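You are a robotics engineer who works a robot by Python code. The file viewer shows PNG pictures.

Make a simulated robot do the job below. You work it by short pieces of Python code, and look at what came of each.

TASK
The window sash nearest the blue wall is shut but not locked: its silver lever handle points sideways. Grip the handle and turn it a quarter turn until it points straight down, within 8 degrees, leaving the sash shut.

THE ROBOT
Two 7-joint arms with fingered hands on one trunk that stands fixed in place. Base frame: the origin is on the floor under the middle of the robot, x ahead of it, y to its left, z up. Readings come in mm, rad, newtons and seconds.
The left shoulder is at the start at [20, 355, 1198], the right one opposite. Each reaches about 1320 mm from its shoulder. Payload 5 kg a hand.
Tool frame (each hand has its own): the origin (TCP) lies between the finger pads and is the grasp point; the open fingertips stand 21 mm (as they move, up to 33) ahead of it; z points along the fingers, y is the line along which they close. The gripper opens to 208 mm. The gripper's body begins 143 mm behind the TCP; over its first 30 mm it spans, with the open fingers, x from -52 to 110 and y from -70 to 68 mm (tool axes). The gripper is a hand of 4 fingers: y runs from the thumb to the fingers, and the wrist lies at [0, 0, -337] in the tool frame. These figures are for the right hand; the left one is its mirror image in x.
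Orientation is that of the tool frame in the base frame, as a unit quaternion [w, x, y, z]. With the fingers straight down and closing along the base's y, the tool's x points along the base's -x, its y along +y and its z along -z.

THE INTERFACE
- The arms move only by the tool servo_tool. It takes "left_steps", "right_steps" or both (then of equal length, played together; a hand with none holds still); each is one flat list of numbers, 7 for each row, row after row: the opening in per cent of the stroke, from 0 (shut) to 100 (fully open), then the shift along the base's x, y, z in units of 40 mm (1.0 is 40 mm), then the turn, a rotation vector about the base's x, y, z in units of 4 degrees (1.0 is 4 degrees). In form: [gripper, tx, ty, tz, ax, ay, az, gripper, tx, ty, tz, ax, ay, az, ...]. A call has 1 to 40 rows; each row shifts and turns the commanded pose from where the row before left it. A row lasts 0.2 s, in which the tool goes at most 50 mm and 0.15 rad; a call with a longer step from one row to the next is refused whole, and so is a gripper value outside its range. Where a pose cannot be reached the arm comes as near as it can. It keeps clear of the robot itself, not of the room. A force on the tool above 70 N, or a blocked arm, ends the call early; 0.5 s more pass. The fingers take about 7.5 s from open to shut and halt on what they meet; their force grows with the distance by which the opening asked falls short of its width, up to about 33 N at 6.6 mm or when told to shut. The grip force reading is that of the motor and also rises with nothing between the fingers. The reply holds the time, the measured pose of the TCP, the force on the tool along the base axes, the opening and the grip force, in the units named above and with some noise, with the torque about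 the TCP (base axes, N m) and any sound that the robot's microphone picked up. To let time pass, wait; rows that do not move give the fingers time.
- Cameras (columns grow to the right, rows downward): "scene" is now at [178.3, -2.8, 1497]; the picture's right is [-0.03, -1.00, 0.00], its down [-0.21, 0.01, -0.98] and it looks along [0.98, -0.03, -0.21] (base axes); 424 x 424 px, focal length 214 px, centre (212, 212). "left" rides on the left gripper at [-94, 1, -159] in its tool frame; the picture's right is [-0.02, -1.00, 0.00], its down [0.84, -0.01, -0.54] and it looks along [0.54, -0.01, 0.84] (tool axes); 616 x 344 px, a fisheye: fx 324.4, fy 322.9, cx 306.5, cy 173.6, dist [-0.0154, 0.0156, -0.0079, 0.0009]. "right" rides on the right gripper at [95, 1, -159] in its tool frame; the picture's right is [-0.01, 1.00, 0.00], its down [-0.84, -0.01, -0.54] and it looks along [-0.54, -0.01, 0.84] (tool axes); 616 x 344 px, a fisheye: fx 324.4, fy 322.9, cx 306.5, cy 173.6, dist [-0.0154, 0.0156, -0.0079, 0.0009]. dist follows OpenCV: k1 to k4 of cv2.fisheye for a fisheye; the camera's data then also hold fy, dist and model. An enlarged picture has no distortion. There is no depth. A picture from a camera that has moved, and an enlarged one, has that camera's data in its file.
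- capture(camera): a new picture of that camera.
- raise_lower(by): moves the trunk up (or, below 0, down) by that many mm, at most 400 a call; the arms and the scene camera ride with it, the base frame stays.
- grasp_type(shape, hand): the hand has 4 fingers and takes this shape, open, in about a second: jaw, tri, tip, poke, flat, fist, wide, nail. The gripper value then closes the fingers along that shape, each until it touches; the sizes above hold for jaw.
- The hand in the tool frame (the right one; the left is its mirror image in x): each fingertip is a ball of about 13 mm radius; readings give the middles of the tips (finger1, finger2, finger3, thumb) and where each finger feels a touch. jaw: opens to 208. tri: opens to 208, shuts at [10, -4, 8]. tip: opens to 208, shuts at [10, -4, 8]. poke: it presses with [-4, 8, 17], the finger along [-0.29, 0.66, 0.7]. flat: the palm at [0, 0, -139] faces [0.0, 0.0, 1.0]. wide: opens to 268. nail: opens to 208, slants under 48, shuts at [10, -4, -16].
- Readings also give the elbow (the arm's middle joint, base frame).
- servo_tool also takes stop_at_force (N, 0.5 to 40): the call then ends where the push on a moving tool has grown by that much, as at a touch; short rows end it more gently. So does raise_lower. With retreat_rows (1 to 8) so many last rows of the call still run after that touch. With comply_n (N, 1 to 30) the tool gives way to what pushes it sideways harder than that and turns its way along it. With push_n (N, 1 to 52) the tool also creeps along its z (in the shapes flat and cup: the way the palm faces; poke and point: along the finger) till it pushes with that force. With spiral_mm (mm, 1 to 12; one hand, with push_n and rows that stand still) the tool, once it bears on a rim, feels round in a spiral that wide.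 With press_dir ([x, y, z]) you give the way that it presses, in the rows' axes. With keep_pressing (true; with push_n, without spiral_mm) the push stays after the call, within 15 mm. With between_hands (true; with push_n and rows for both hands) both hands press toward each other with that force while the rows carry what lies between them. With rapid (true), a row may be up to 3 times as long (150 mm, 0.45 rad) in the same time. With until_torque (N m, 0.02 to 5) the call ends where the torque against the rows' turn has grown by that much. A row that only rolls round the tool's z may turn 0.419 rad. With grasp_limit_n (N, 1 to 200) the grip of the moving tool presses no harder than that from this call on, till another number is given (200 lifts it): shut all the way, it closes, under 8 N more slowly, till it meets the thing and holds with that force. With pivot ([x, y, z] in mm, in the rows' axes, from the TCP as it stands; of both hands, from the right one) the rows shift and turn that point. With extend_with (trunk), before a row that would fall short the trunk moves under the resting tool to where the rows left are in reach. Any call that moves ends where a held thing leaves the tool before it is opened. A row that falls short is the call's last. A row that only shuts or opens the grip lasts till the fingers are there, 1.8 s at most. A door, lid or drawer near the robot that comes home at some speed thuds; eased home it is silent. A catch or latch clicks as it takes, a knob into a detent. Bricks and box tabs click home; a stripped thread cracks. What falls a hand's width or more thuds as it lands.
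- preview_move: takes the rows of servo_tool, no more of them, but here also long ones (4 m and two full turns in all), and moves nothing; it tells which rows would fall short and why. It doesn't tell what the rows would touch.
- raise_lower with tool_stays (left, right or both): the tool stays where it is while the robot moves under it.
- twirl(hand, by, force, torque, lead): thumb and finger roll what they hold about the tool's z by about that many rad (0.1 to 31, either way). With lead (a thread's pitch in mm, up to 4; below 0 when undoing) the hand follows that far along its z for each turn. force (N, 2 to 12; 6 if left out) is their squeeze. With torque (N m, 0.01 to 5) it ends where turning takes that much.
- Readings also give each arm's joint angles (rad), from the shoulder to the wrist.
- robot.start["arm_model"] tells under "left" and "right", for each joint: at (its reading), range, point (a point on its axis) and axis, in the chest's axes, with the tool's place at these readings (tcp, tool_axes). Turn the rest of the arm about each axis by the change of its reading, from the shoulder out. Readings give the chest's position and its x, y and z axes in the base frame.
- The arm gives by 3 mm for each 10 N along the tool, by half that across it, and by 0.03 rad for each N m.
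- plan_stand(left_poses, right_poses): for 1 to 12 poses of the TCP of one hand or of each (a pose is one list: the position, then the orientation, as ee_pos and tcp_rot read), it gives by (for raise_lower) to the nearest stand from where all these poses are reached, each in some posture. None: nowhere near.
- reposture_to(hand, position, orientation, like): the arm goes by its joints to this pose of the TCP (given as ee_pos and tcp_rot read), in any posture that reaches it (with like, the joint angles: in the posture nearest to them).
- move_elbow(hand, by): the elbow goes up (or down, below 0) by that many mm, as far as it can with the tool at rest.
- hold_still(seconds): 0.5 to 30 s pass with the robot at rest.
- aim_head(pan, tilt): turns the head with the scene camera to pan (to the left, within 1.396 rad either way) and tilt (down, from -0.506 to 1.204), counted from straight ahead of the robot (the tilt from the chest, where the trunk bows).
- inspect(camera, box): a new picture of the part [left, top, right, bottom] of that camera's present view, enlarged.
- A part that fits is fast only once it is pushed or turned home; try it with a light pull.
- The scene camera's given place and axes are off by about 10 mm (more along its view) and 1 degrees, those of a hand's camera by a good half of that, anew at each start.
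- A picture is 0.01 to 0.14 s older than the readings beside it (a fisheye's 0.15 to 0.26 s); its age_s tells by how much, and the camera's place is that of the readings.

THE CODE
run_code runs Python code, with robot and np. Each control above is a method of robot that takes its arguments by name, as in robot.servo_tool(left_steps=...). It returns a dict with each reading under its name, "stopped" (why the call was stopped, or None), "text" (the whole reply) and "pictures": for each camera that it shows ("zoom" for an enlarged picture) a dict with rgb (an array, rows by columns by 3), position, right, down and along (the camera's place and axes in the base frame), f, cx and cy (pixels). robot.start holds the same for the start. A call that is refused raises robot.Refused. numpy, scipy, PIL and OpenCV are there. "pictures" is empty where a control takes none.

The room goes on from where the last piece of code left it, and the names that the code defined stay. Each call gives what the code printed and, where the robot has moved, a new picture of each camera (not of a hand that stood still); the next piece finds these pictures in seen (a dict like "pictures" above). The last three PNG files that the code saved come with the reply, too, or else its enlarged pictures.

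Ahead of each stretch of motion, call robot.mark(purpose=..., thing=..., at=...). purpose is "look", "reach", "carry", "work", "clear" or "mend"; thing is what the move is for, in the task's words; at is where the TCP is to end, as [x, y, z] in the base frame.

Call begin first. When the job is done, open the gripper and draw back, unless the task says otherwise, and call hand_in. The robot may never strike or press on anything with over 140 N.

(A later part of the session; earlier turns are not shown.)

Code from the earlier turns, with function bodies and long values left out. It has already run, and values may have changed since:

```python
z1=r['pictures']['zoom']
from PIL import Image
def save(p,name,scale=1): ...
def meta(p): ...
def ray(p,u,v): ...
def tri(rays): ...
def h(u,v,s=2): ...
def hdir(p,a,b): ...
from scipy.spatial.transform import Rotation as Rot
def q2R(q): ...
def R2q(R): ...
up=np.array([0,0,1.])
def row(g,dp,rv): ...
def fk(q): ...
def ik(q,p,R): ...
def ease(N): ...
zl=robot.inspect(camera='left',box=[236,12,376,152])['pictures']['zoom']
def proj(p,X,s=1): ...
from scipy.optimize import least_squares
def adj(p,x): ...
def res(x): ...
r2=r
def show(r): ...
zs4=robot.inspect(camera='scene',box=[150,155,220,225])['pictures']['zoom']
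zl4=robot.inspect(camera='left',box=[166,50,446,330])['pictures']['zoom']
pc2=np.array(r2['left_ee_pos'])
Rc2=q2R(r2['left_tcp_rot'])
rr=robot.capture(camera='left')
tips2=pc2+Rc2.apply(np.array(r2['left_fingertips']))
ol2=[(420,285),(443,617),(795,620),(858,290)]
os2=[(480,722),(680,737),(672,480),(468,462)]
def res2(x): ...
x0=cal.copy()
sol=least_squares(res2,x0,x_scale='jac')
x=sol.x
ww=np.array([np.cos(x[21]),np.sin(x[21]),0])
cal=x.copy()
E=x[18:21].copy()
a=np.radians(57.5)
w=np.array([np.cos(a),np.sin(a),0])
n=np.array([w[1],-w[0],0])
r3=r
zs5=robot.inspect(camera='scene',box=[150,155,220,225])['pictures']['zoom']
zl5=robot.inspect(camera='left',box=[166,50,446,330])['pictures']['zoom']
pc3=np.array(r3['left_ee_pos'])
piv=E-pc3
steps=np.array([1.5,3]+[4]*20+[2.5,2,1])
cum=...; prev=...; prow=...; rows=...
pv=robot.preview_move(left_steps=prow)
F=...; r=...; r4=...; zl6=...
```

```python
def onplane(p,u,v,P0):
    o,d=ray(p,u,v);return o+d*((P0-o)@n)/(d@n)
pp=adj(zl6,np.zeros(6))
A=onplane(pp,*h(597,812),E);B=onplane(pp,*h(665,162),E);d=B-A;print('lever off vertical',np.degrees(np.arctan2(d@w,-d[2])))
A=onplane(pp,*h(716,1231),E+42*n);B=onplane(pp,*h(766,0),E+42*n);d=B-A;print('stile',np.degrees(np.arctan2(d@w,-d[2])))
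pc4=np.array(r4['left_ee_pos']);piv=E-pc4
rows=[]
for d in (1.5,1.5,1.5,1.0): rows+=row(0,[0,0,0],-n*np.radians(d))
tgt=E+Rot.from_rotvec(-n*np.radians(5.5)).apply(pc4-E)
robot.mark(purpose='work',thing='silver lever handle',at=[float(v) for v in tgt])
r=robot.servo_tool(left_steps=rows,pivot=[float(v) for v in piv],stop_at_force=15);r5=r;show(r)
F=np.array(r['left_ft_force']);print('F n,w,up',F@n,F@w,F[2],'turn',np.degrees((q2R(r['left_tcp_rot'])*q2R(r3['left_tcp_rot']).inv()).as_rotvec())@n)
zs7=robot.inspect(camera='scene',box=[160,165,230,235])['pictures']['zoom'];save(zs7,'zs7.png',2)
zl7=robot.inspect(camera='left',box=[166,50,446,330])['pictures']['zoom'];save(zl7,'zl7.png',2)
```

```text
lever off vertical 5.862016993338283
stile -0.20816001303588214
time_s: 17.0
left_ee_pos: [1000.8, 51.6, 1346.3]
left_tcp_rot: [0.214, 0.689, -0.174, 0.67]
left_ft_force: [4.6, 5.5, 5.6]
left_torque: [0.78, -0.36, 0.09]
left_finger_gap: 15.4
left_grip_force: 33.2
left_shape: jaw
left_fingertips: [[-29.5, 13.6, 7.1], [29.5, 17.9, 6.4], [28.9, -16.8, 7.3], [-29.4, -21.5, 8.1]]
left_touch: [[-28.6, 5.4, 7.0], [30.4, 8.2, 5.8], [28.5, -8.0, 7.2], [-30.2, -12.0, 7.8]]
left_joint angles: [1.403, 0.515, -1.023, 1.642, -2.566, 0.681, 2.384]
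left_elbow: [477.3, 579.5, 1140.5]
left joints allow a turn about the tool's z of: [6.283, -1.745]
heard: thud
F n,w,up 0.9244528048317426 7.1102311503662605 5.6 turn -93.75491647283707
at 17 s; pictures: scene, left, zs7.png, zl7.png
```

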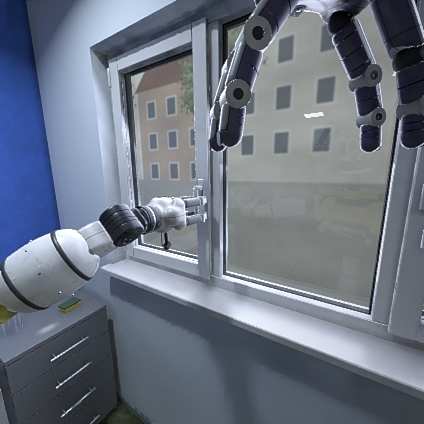

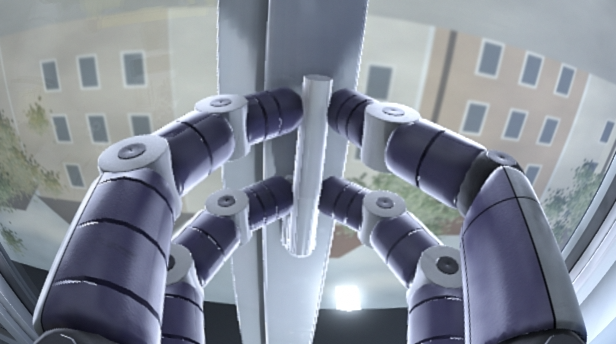

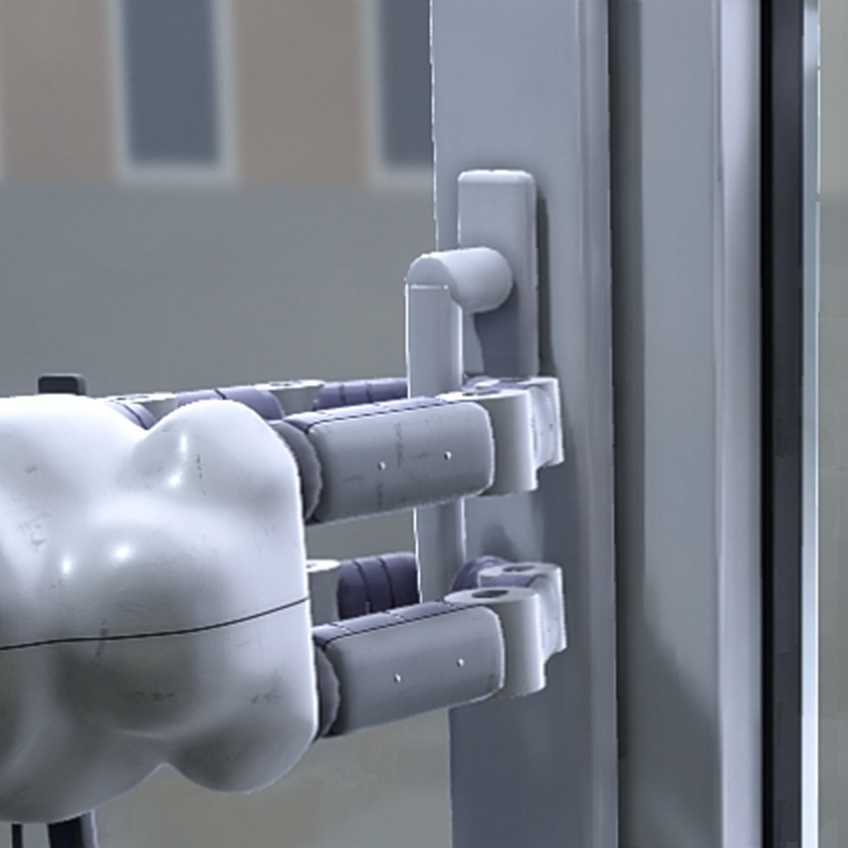

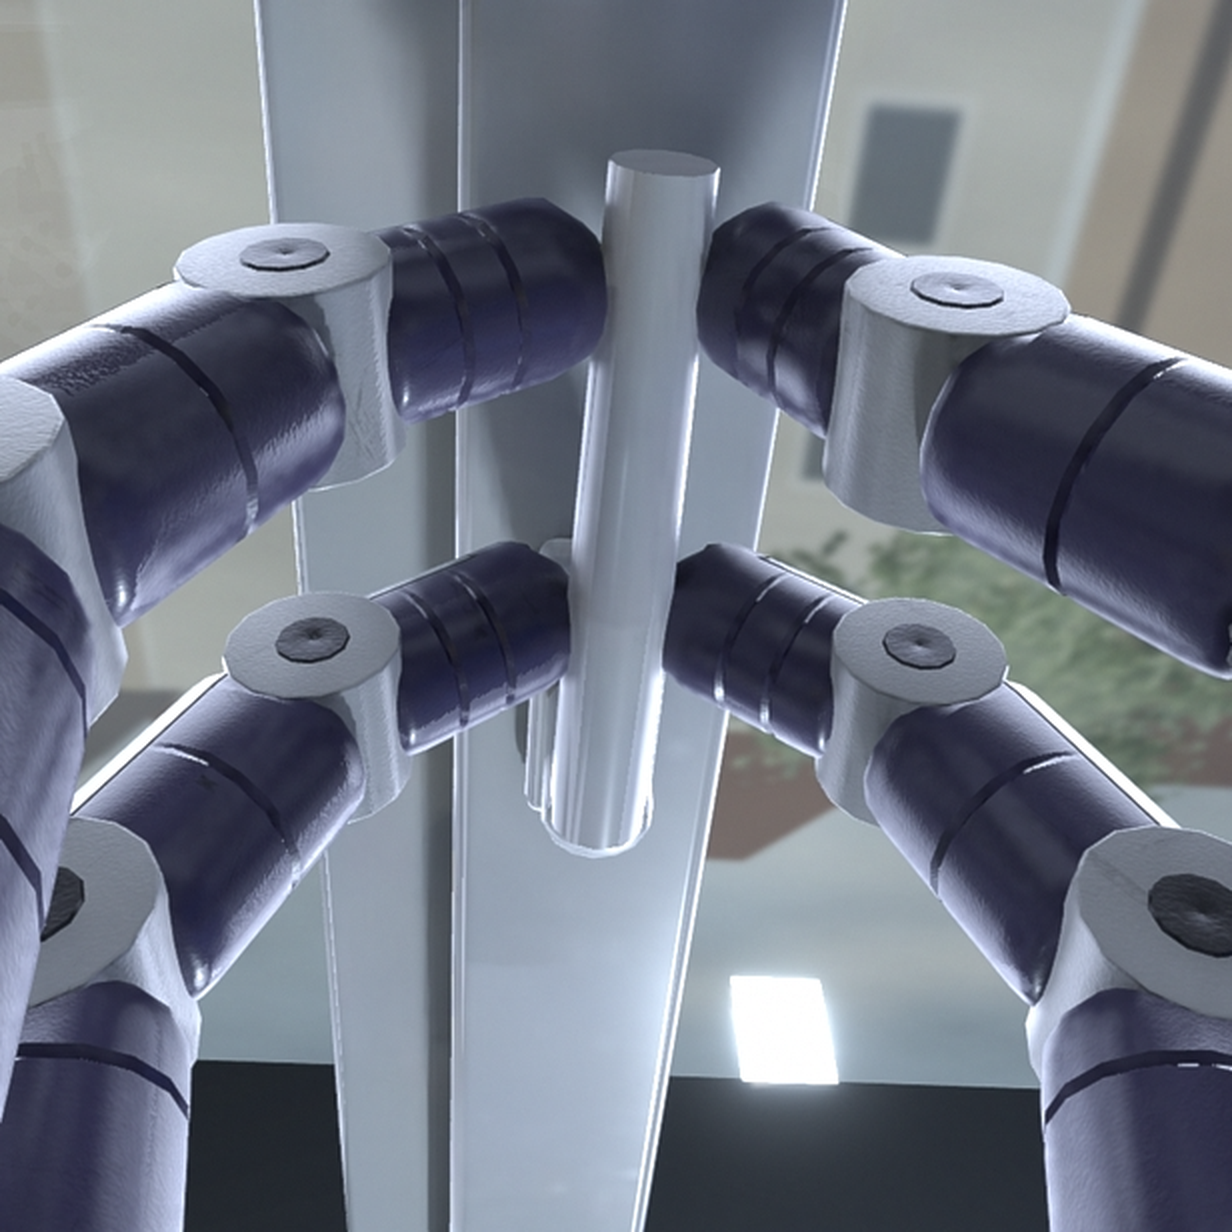

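```python
A=onplane(zl7,*h(597,812),E);B=onplane(zl7,*h(664,163),E);d=B-A;print('lever off vertical',np.degrees(np.arctan2(d@w,-d[2])))
pc5=np.array(r5['left_ee_pos']);tgt=pc5-160*n
rows=row(24,[0,0,0],[0,0,0]);N=9;e=ease(N)
for i in range(N): rows+=row(24+(45-24)*(i+1)/N,-160*n*(e[i+1]-e[i]),[0,0,0])
robot.mark(purpose='clear',thing='silver lever handle',at=[float(v) for v in tgt])
r=robot.servo_tool(left_steps=rows);r6=r;show(r)
zs8=robot.inspect(camera='scene',box=[160,155,230,225])['pictures']['zoom']
Image.fromarray(np.hstack([z1['rgb'],zs8['rgb']])).resize((1696,848),Image.LANCZOS).save('cmp.png')
zl8=robot.inspect(camera='left',box=[216,0,396,180])['pictures']['zoom'];save(zl8,'zl8.png',2)
zz2=robot.inspect(camera='scene',box=[0,0,424,424])['pictures']['zoom'];save(zz2,'zz2.png',3)
```

```text
lever off vertical 0.3327081079681657
time_s: 21.1
left_ee_pos: [863.4, 134.5, 1345.4]
left_tcp_rot: [0.227, 0.689, -0.165, 0.668]
left_ft_force: [0.3, 0.6, -0.2]
left_torque: [0.03, 0.01, -0.02]
left_finger_gap: 92.9
left_grip_force: 0.1
left_shape: jaw
left_fingertips: [[-28.4, 59.2, 8.2], [28.3, 60.0, 8.4], [29.1, -58.9, 8.4], [-29.0, -58.9, 8.0]]
left_joint angles: [1.316, 0.77, -0.925, 2.033, -2.534, 0.799, 2.498]
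left_elbow: [398.3, 690.9, 1120.9]
left joints allow a turn about the tool's z of: [6.283, -1.571]
at 21 s; pictures: scene, left, cmp.png, zl8.png, zz2.png
```

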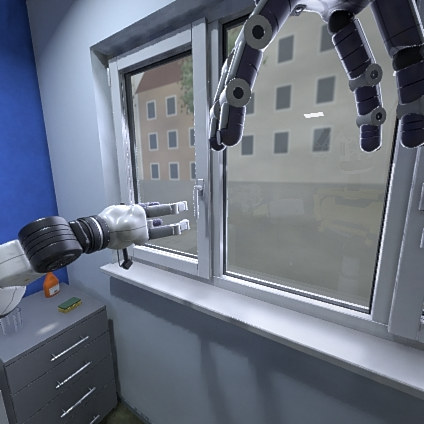

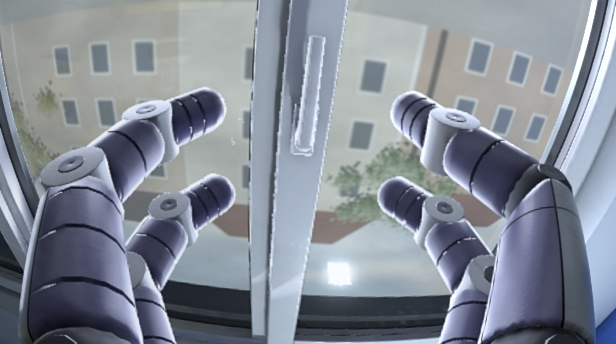

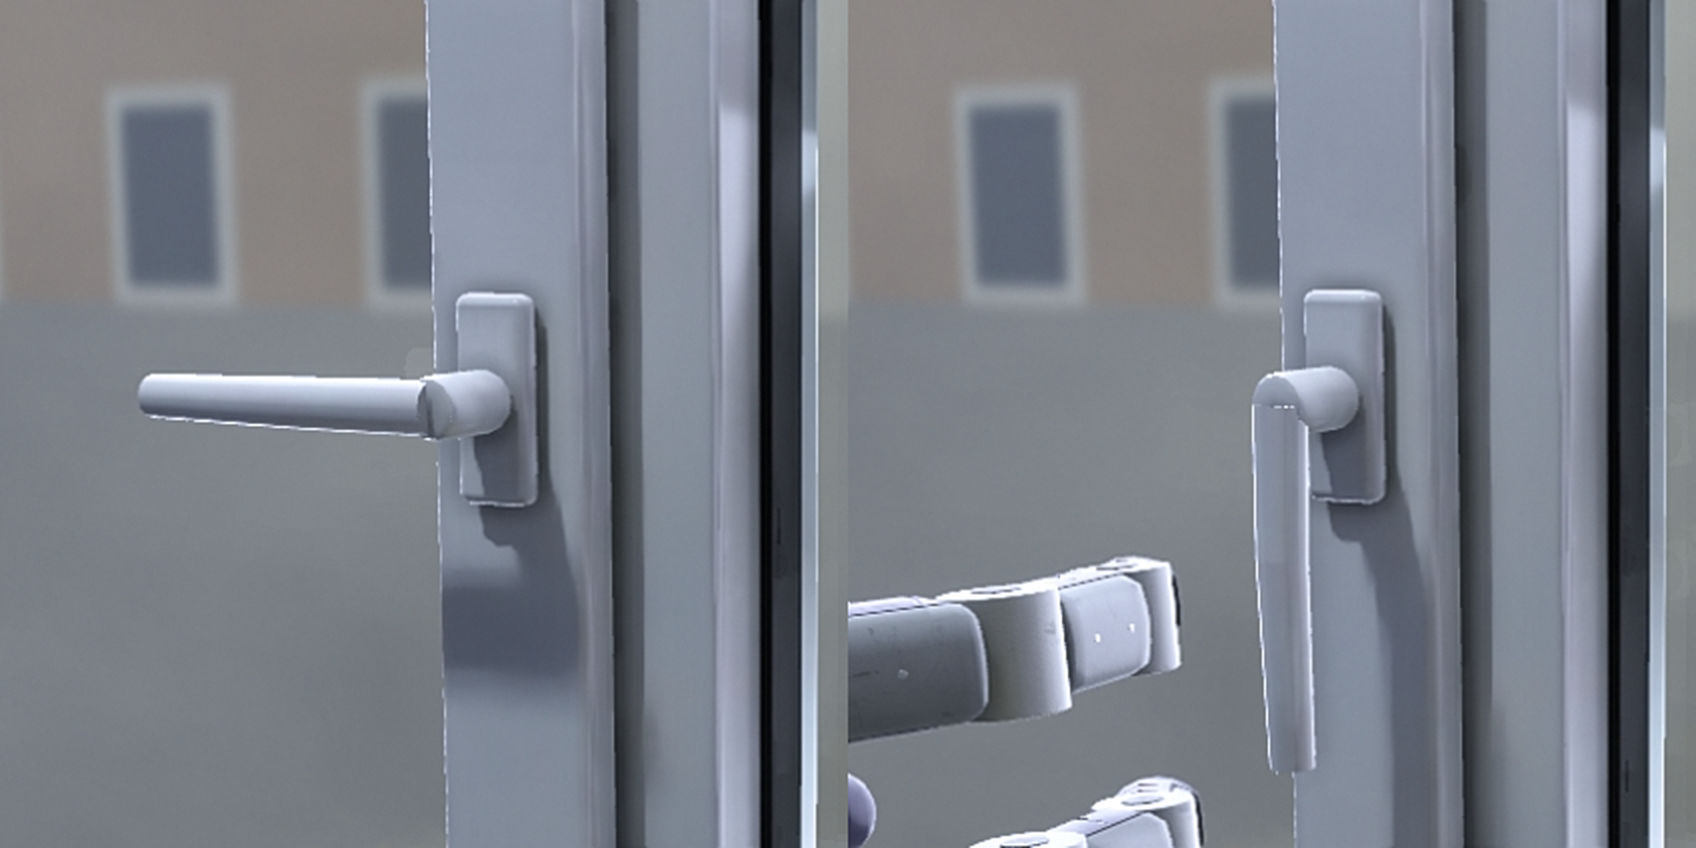

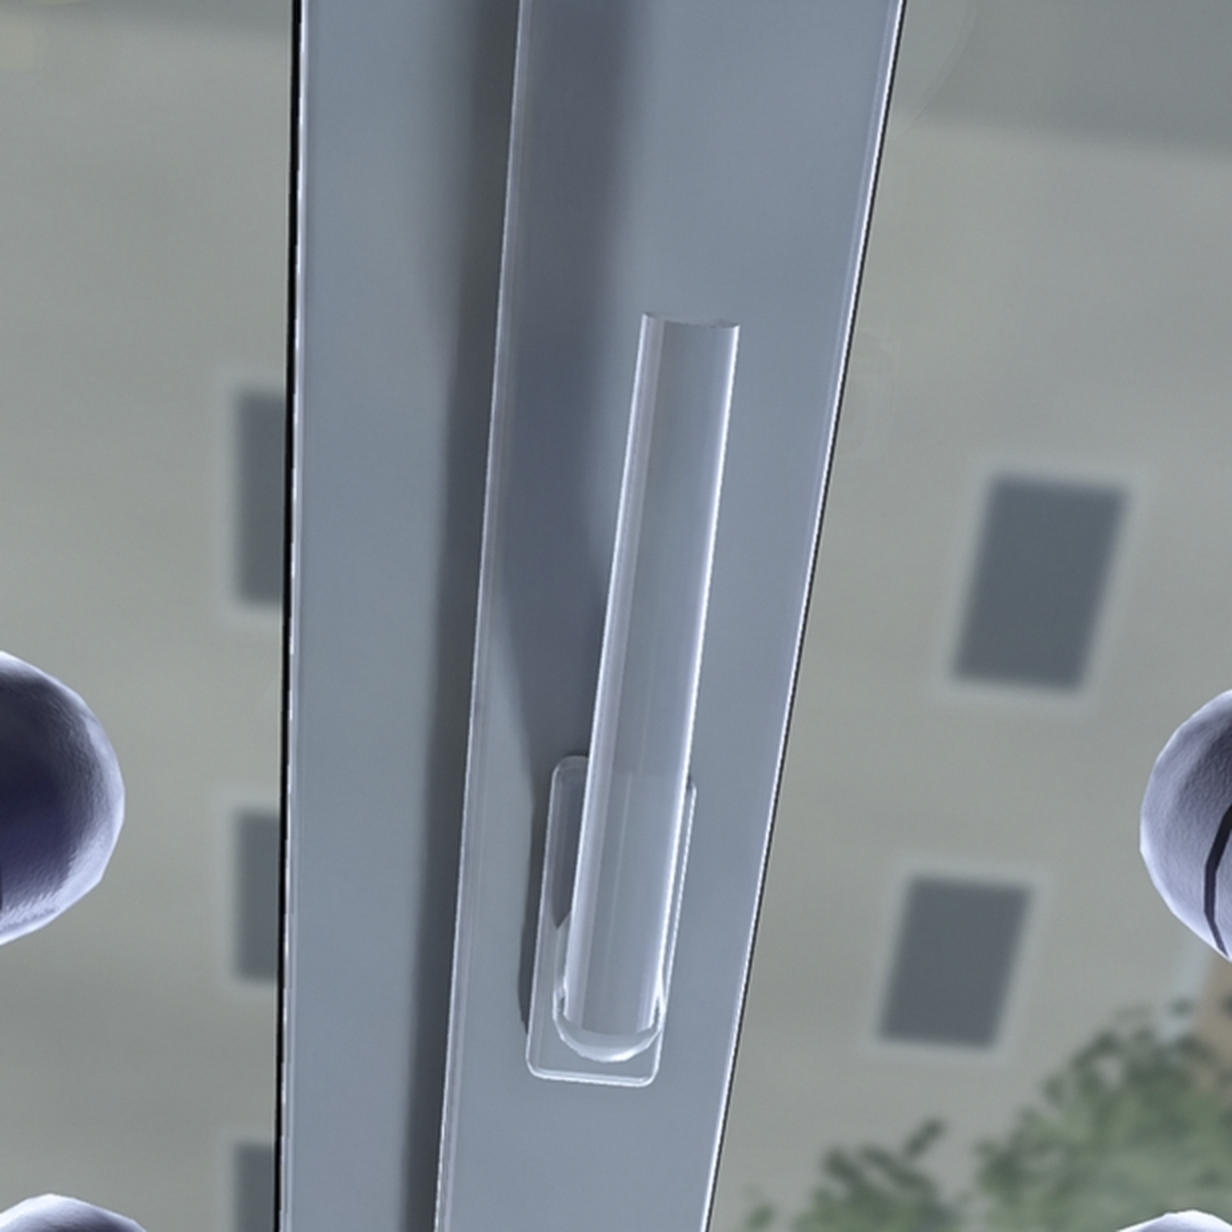

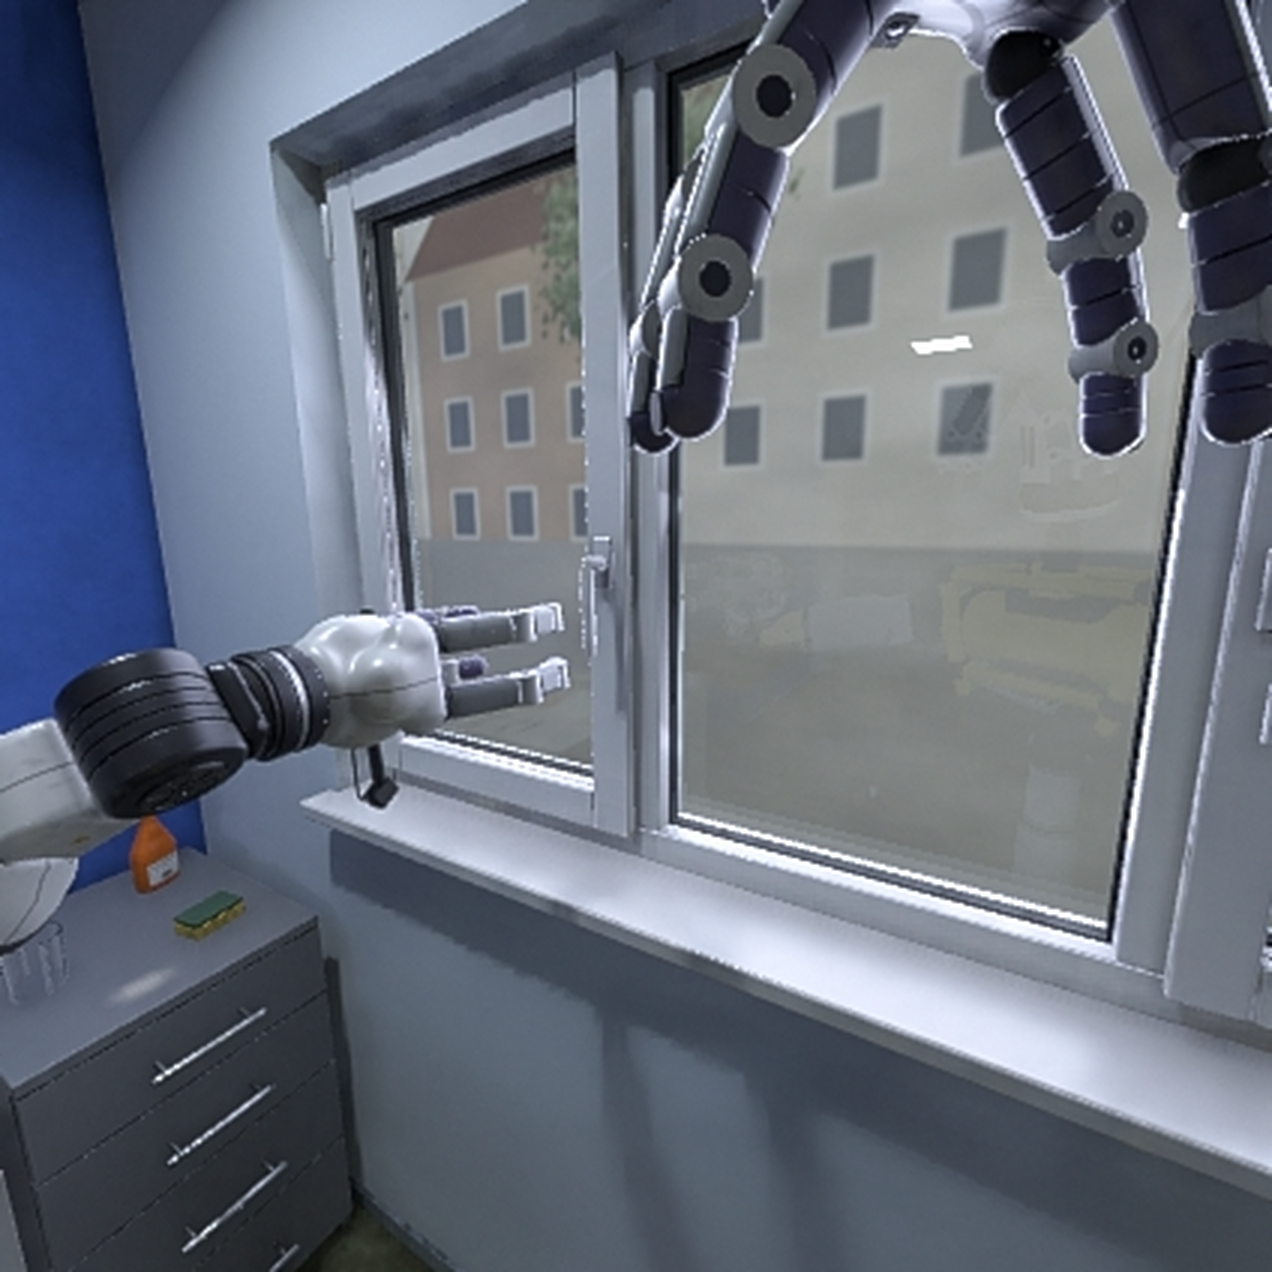

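```python
A=onplane(zl8,*h(610,1015),E);B=onplane(zl8,*h(691,320),E);d=B-A;print('lever off vertical',np.degrees(np.arctan2(d@w,-d[2])),np.linalg.norm(d))
A=onplane(zl8,*h(710,1231),E+42*n);B=onplane(zl8,*h(902,0),E+42*n);d=B-A;print('stile',np.degrees(np.arctan2(d@w,-d[2])))
```

```text
lever off vertical 0.023439540685389323 120.27697376806853
stile -0.07684005986793878
at 21 s; pictures: none, as the robot has not moved
```

Request:
hand_in()

```text
Handed in.
```

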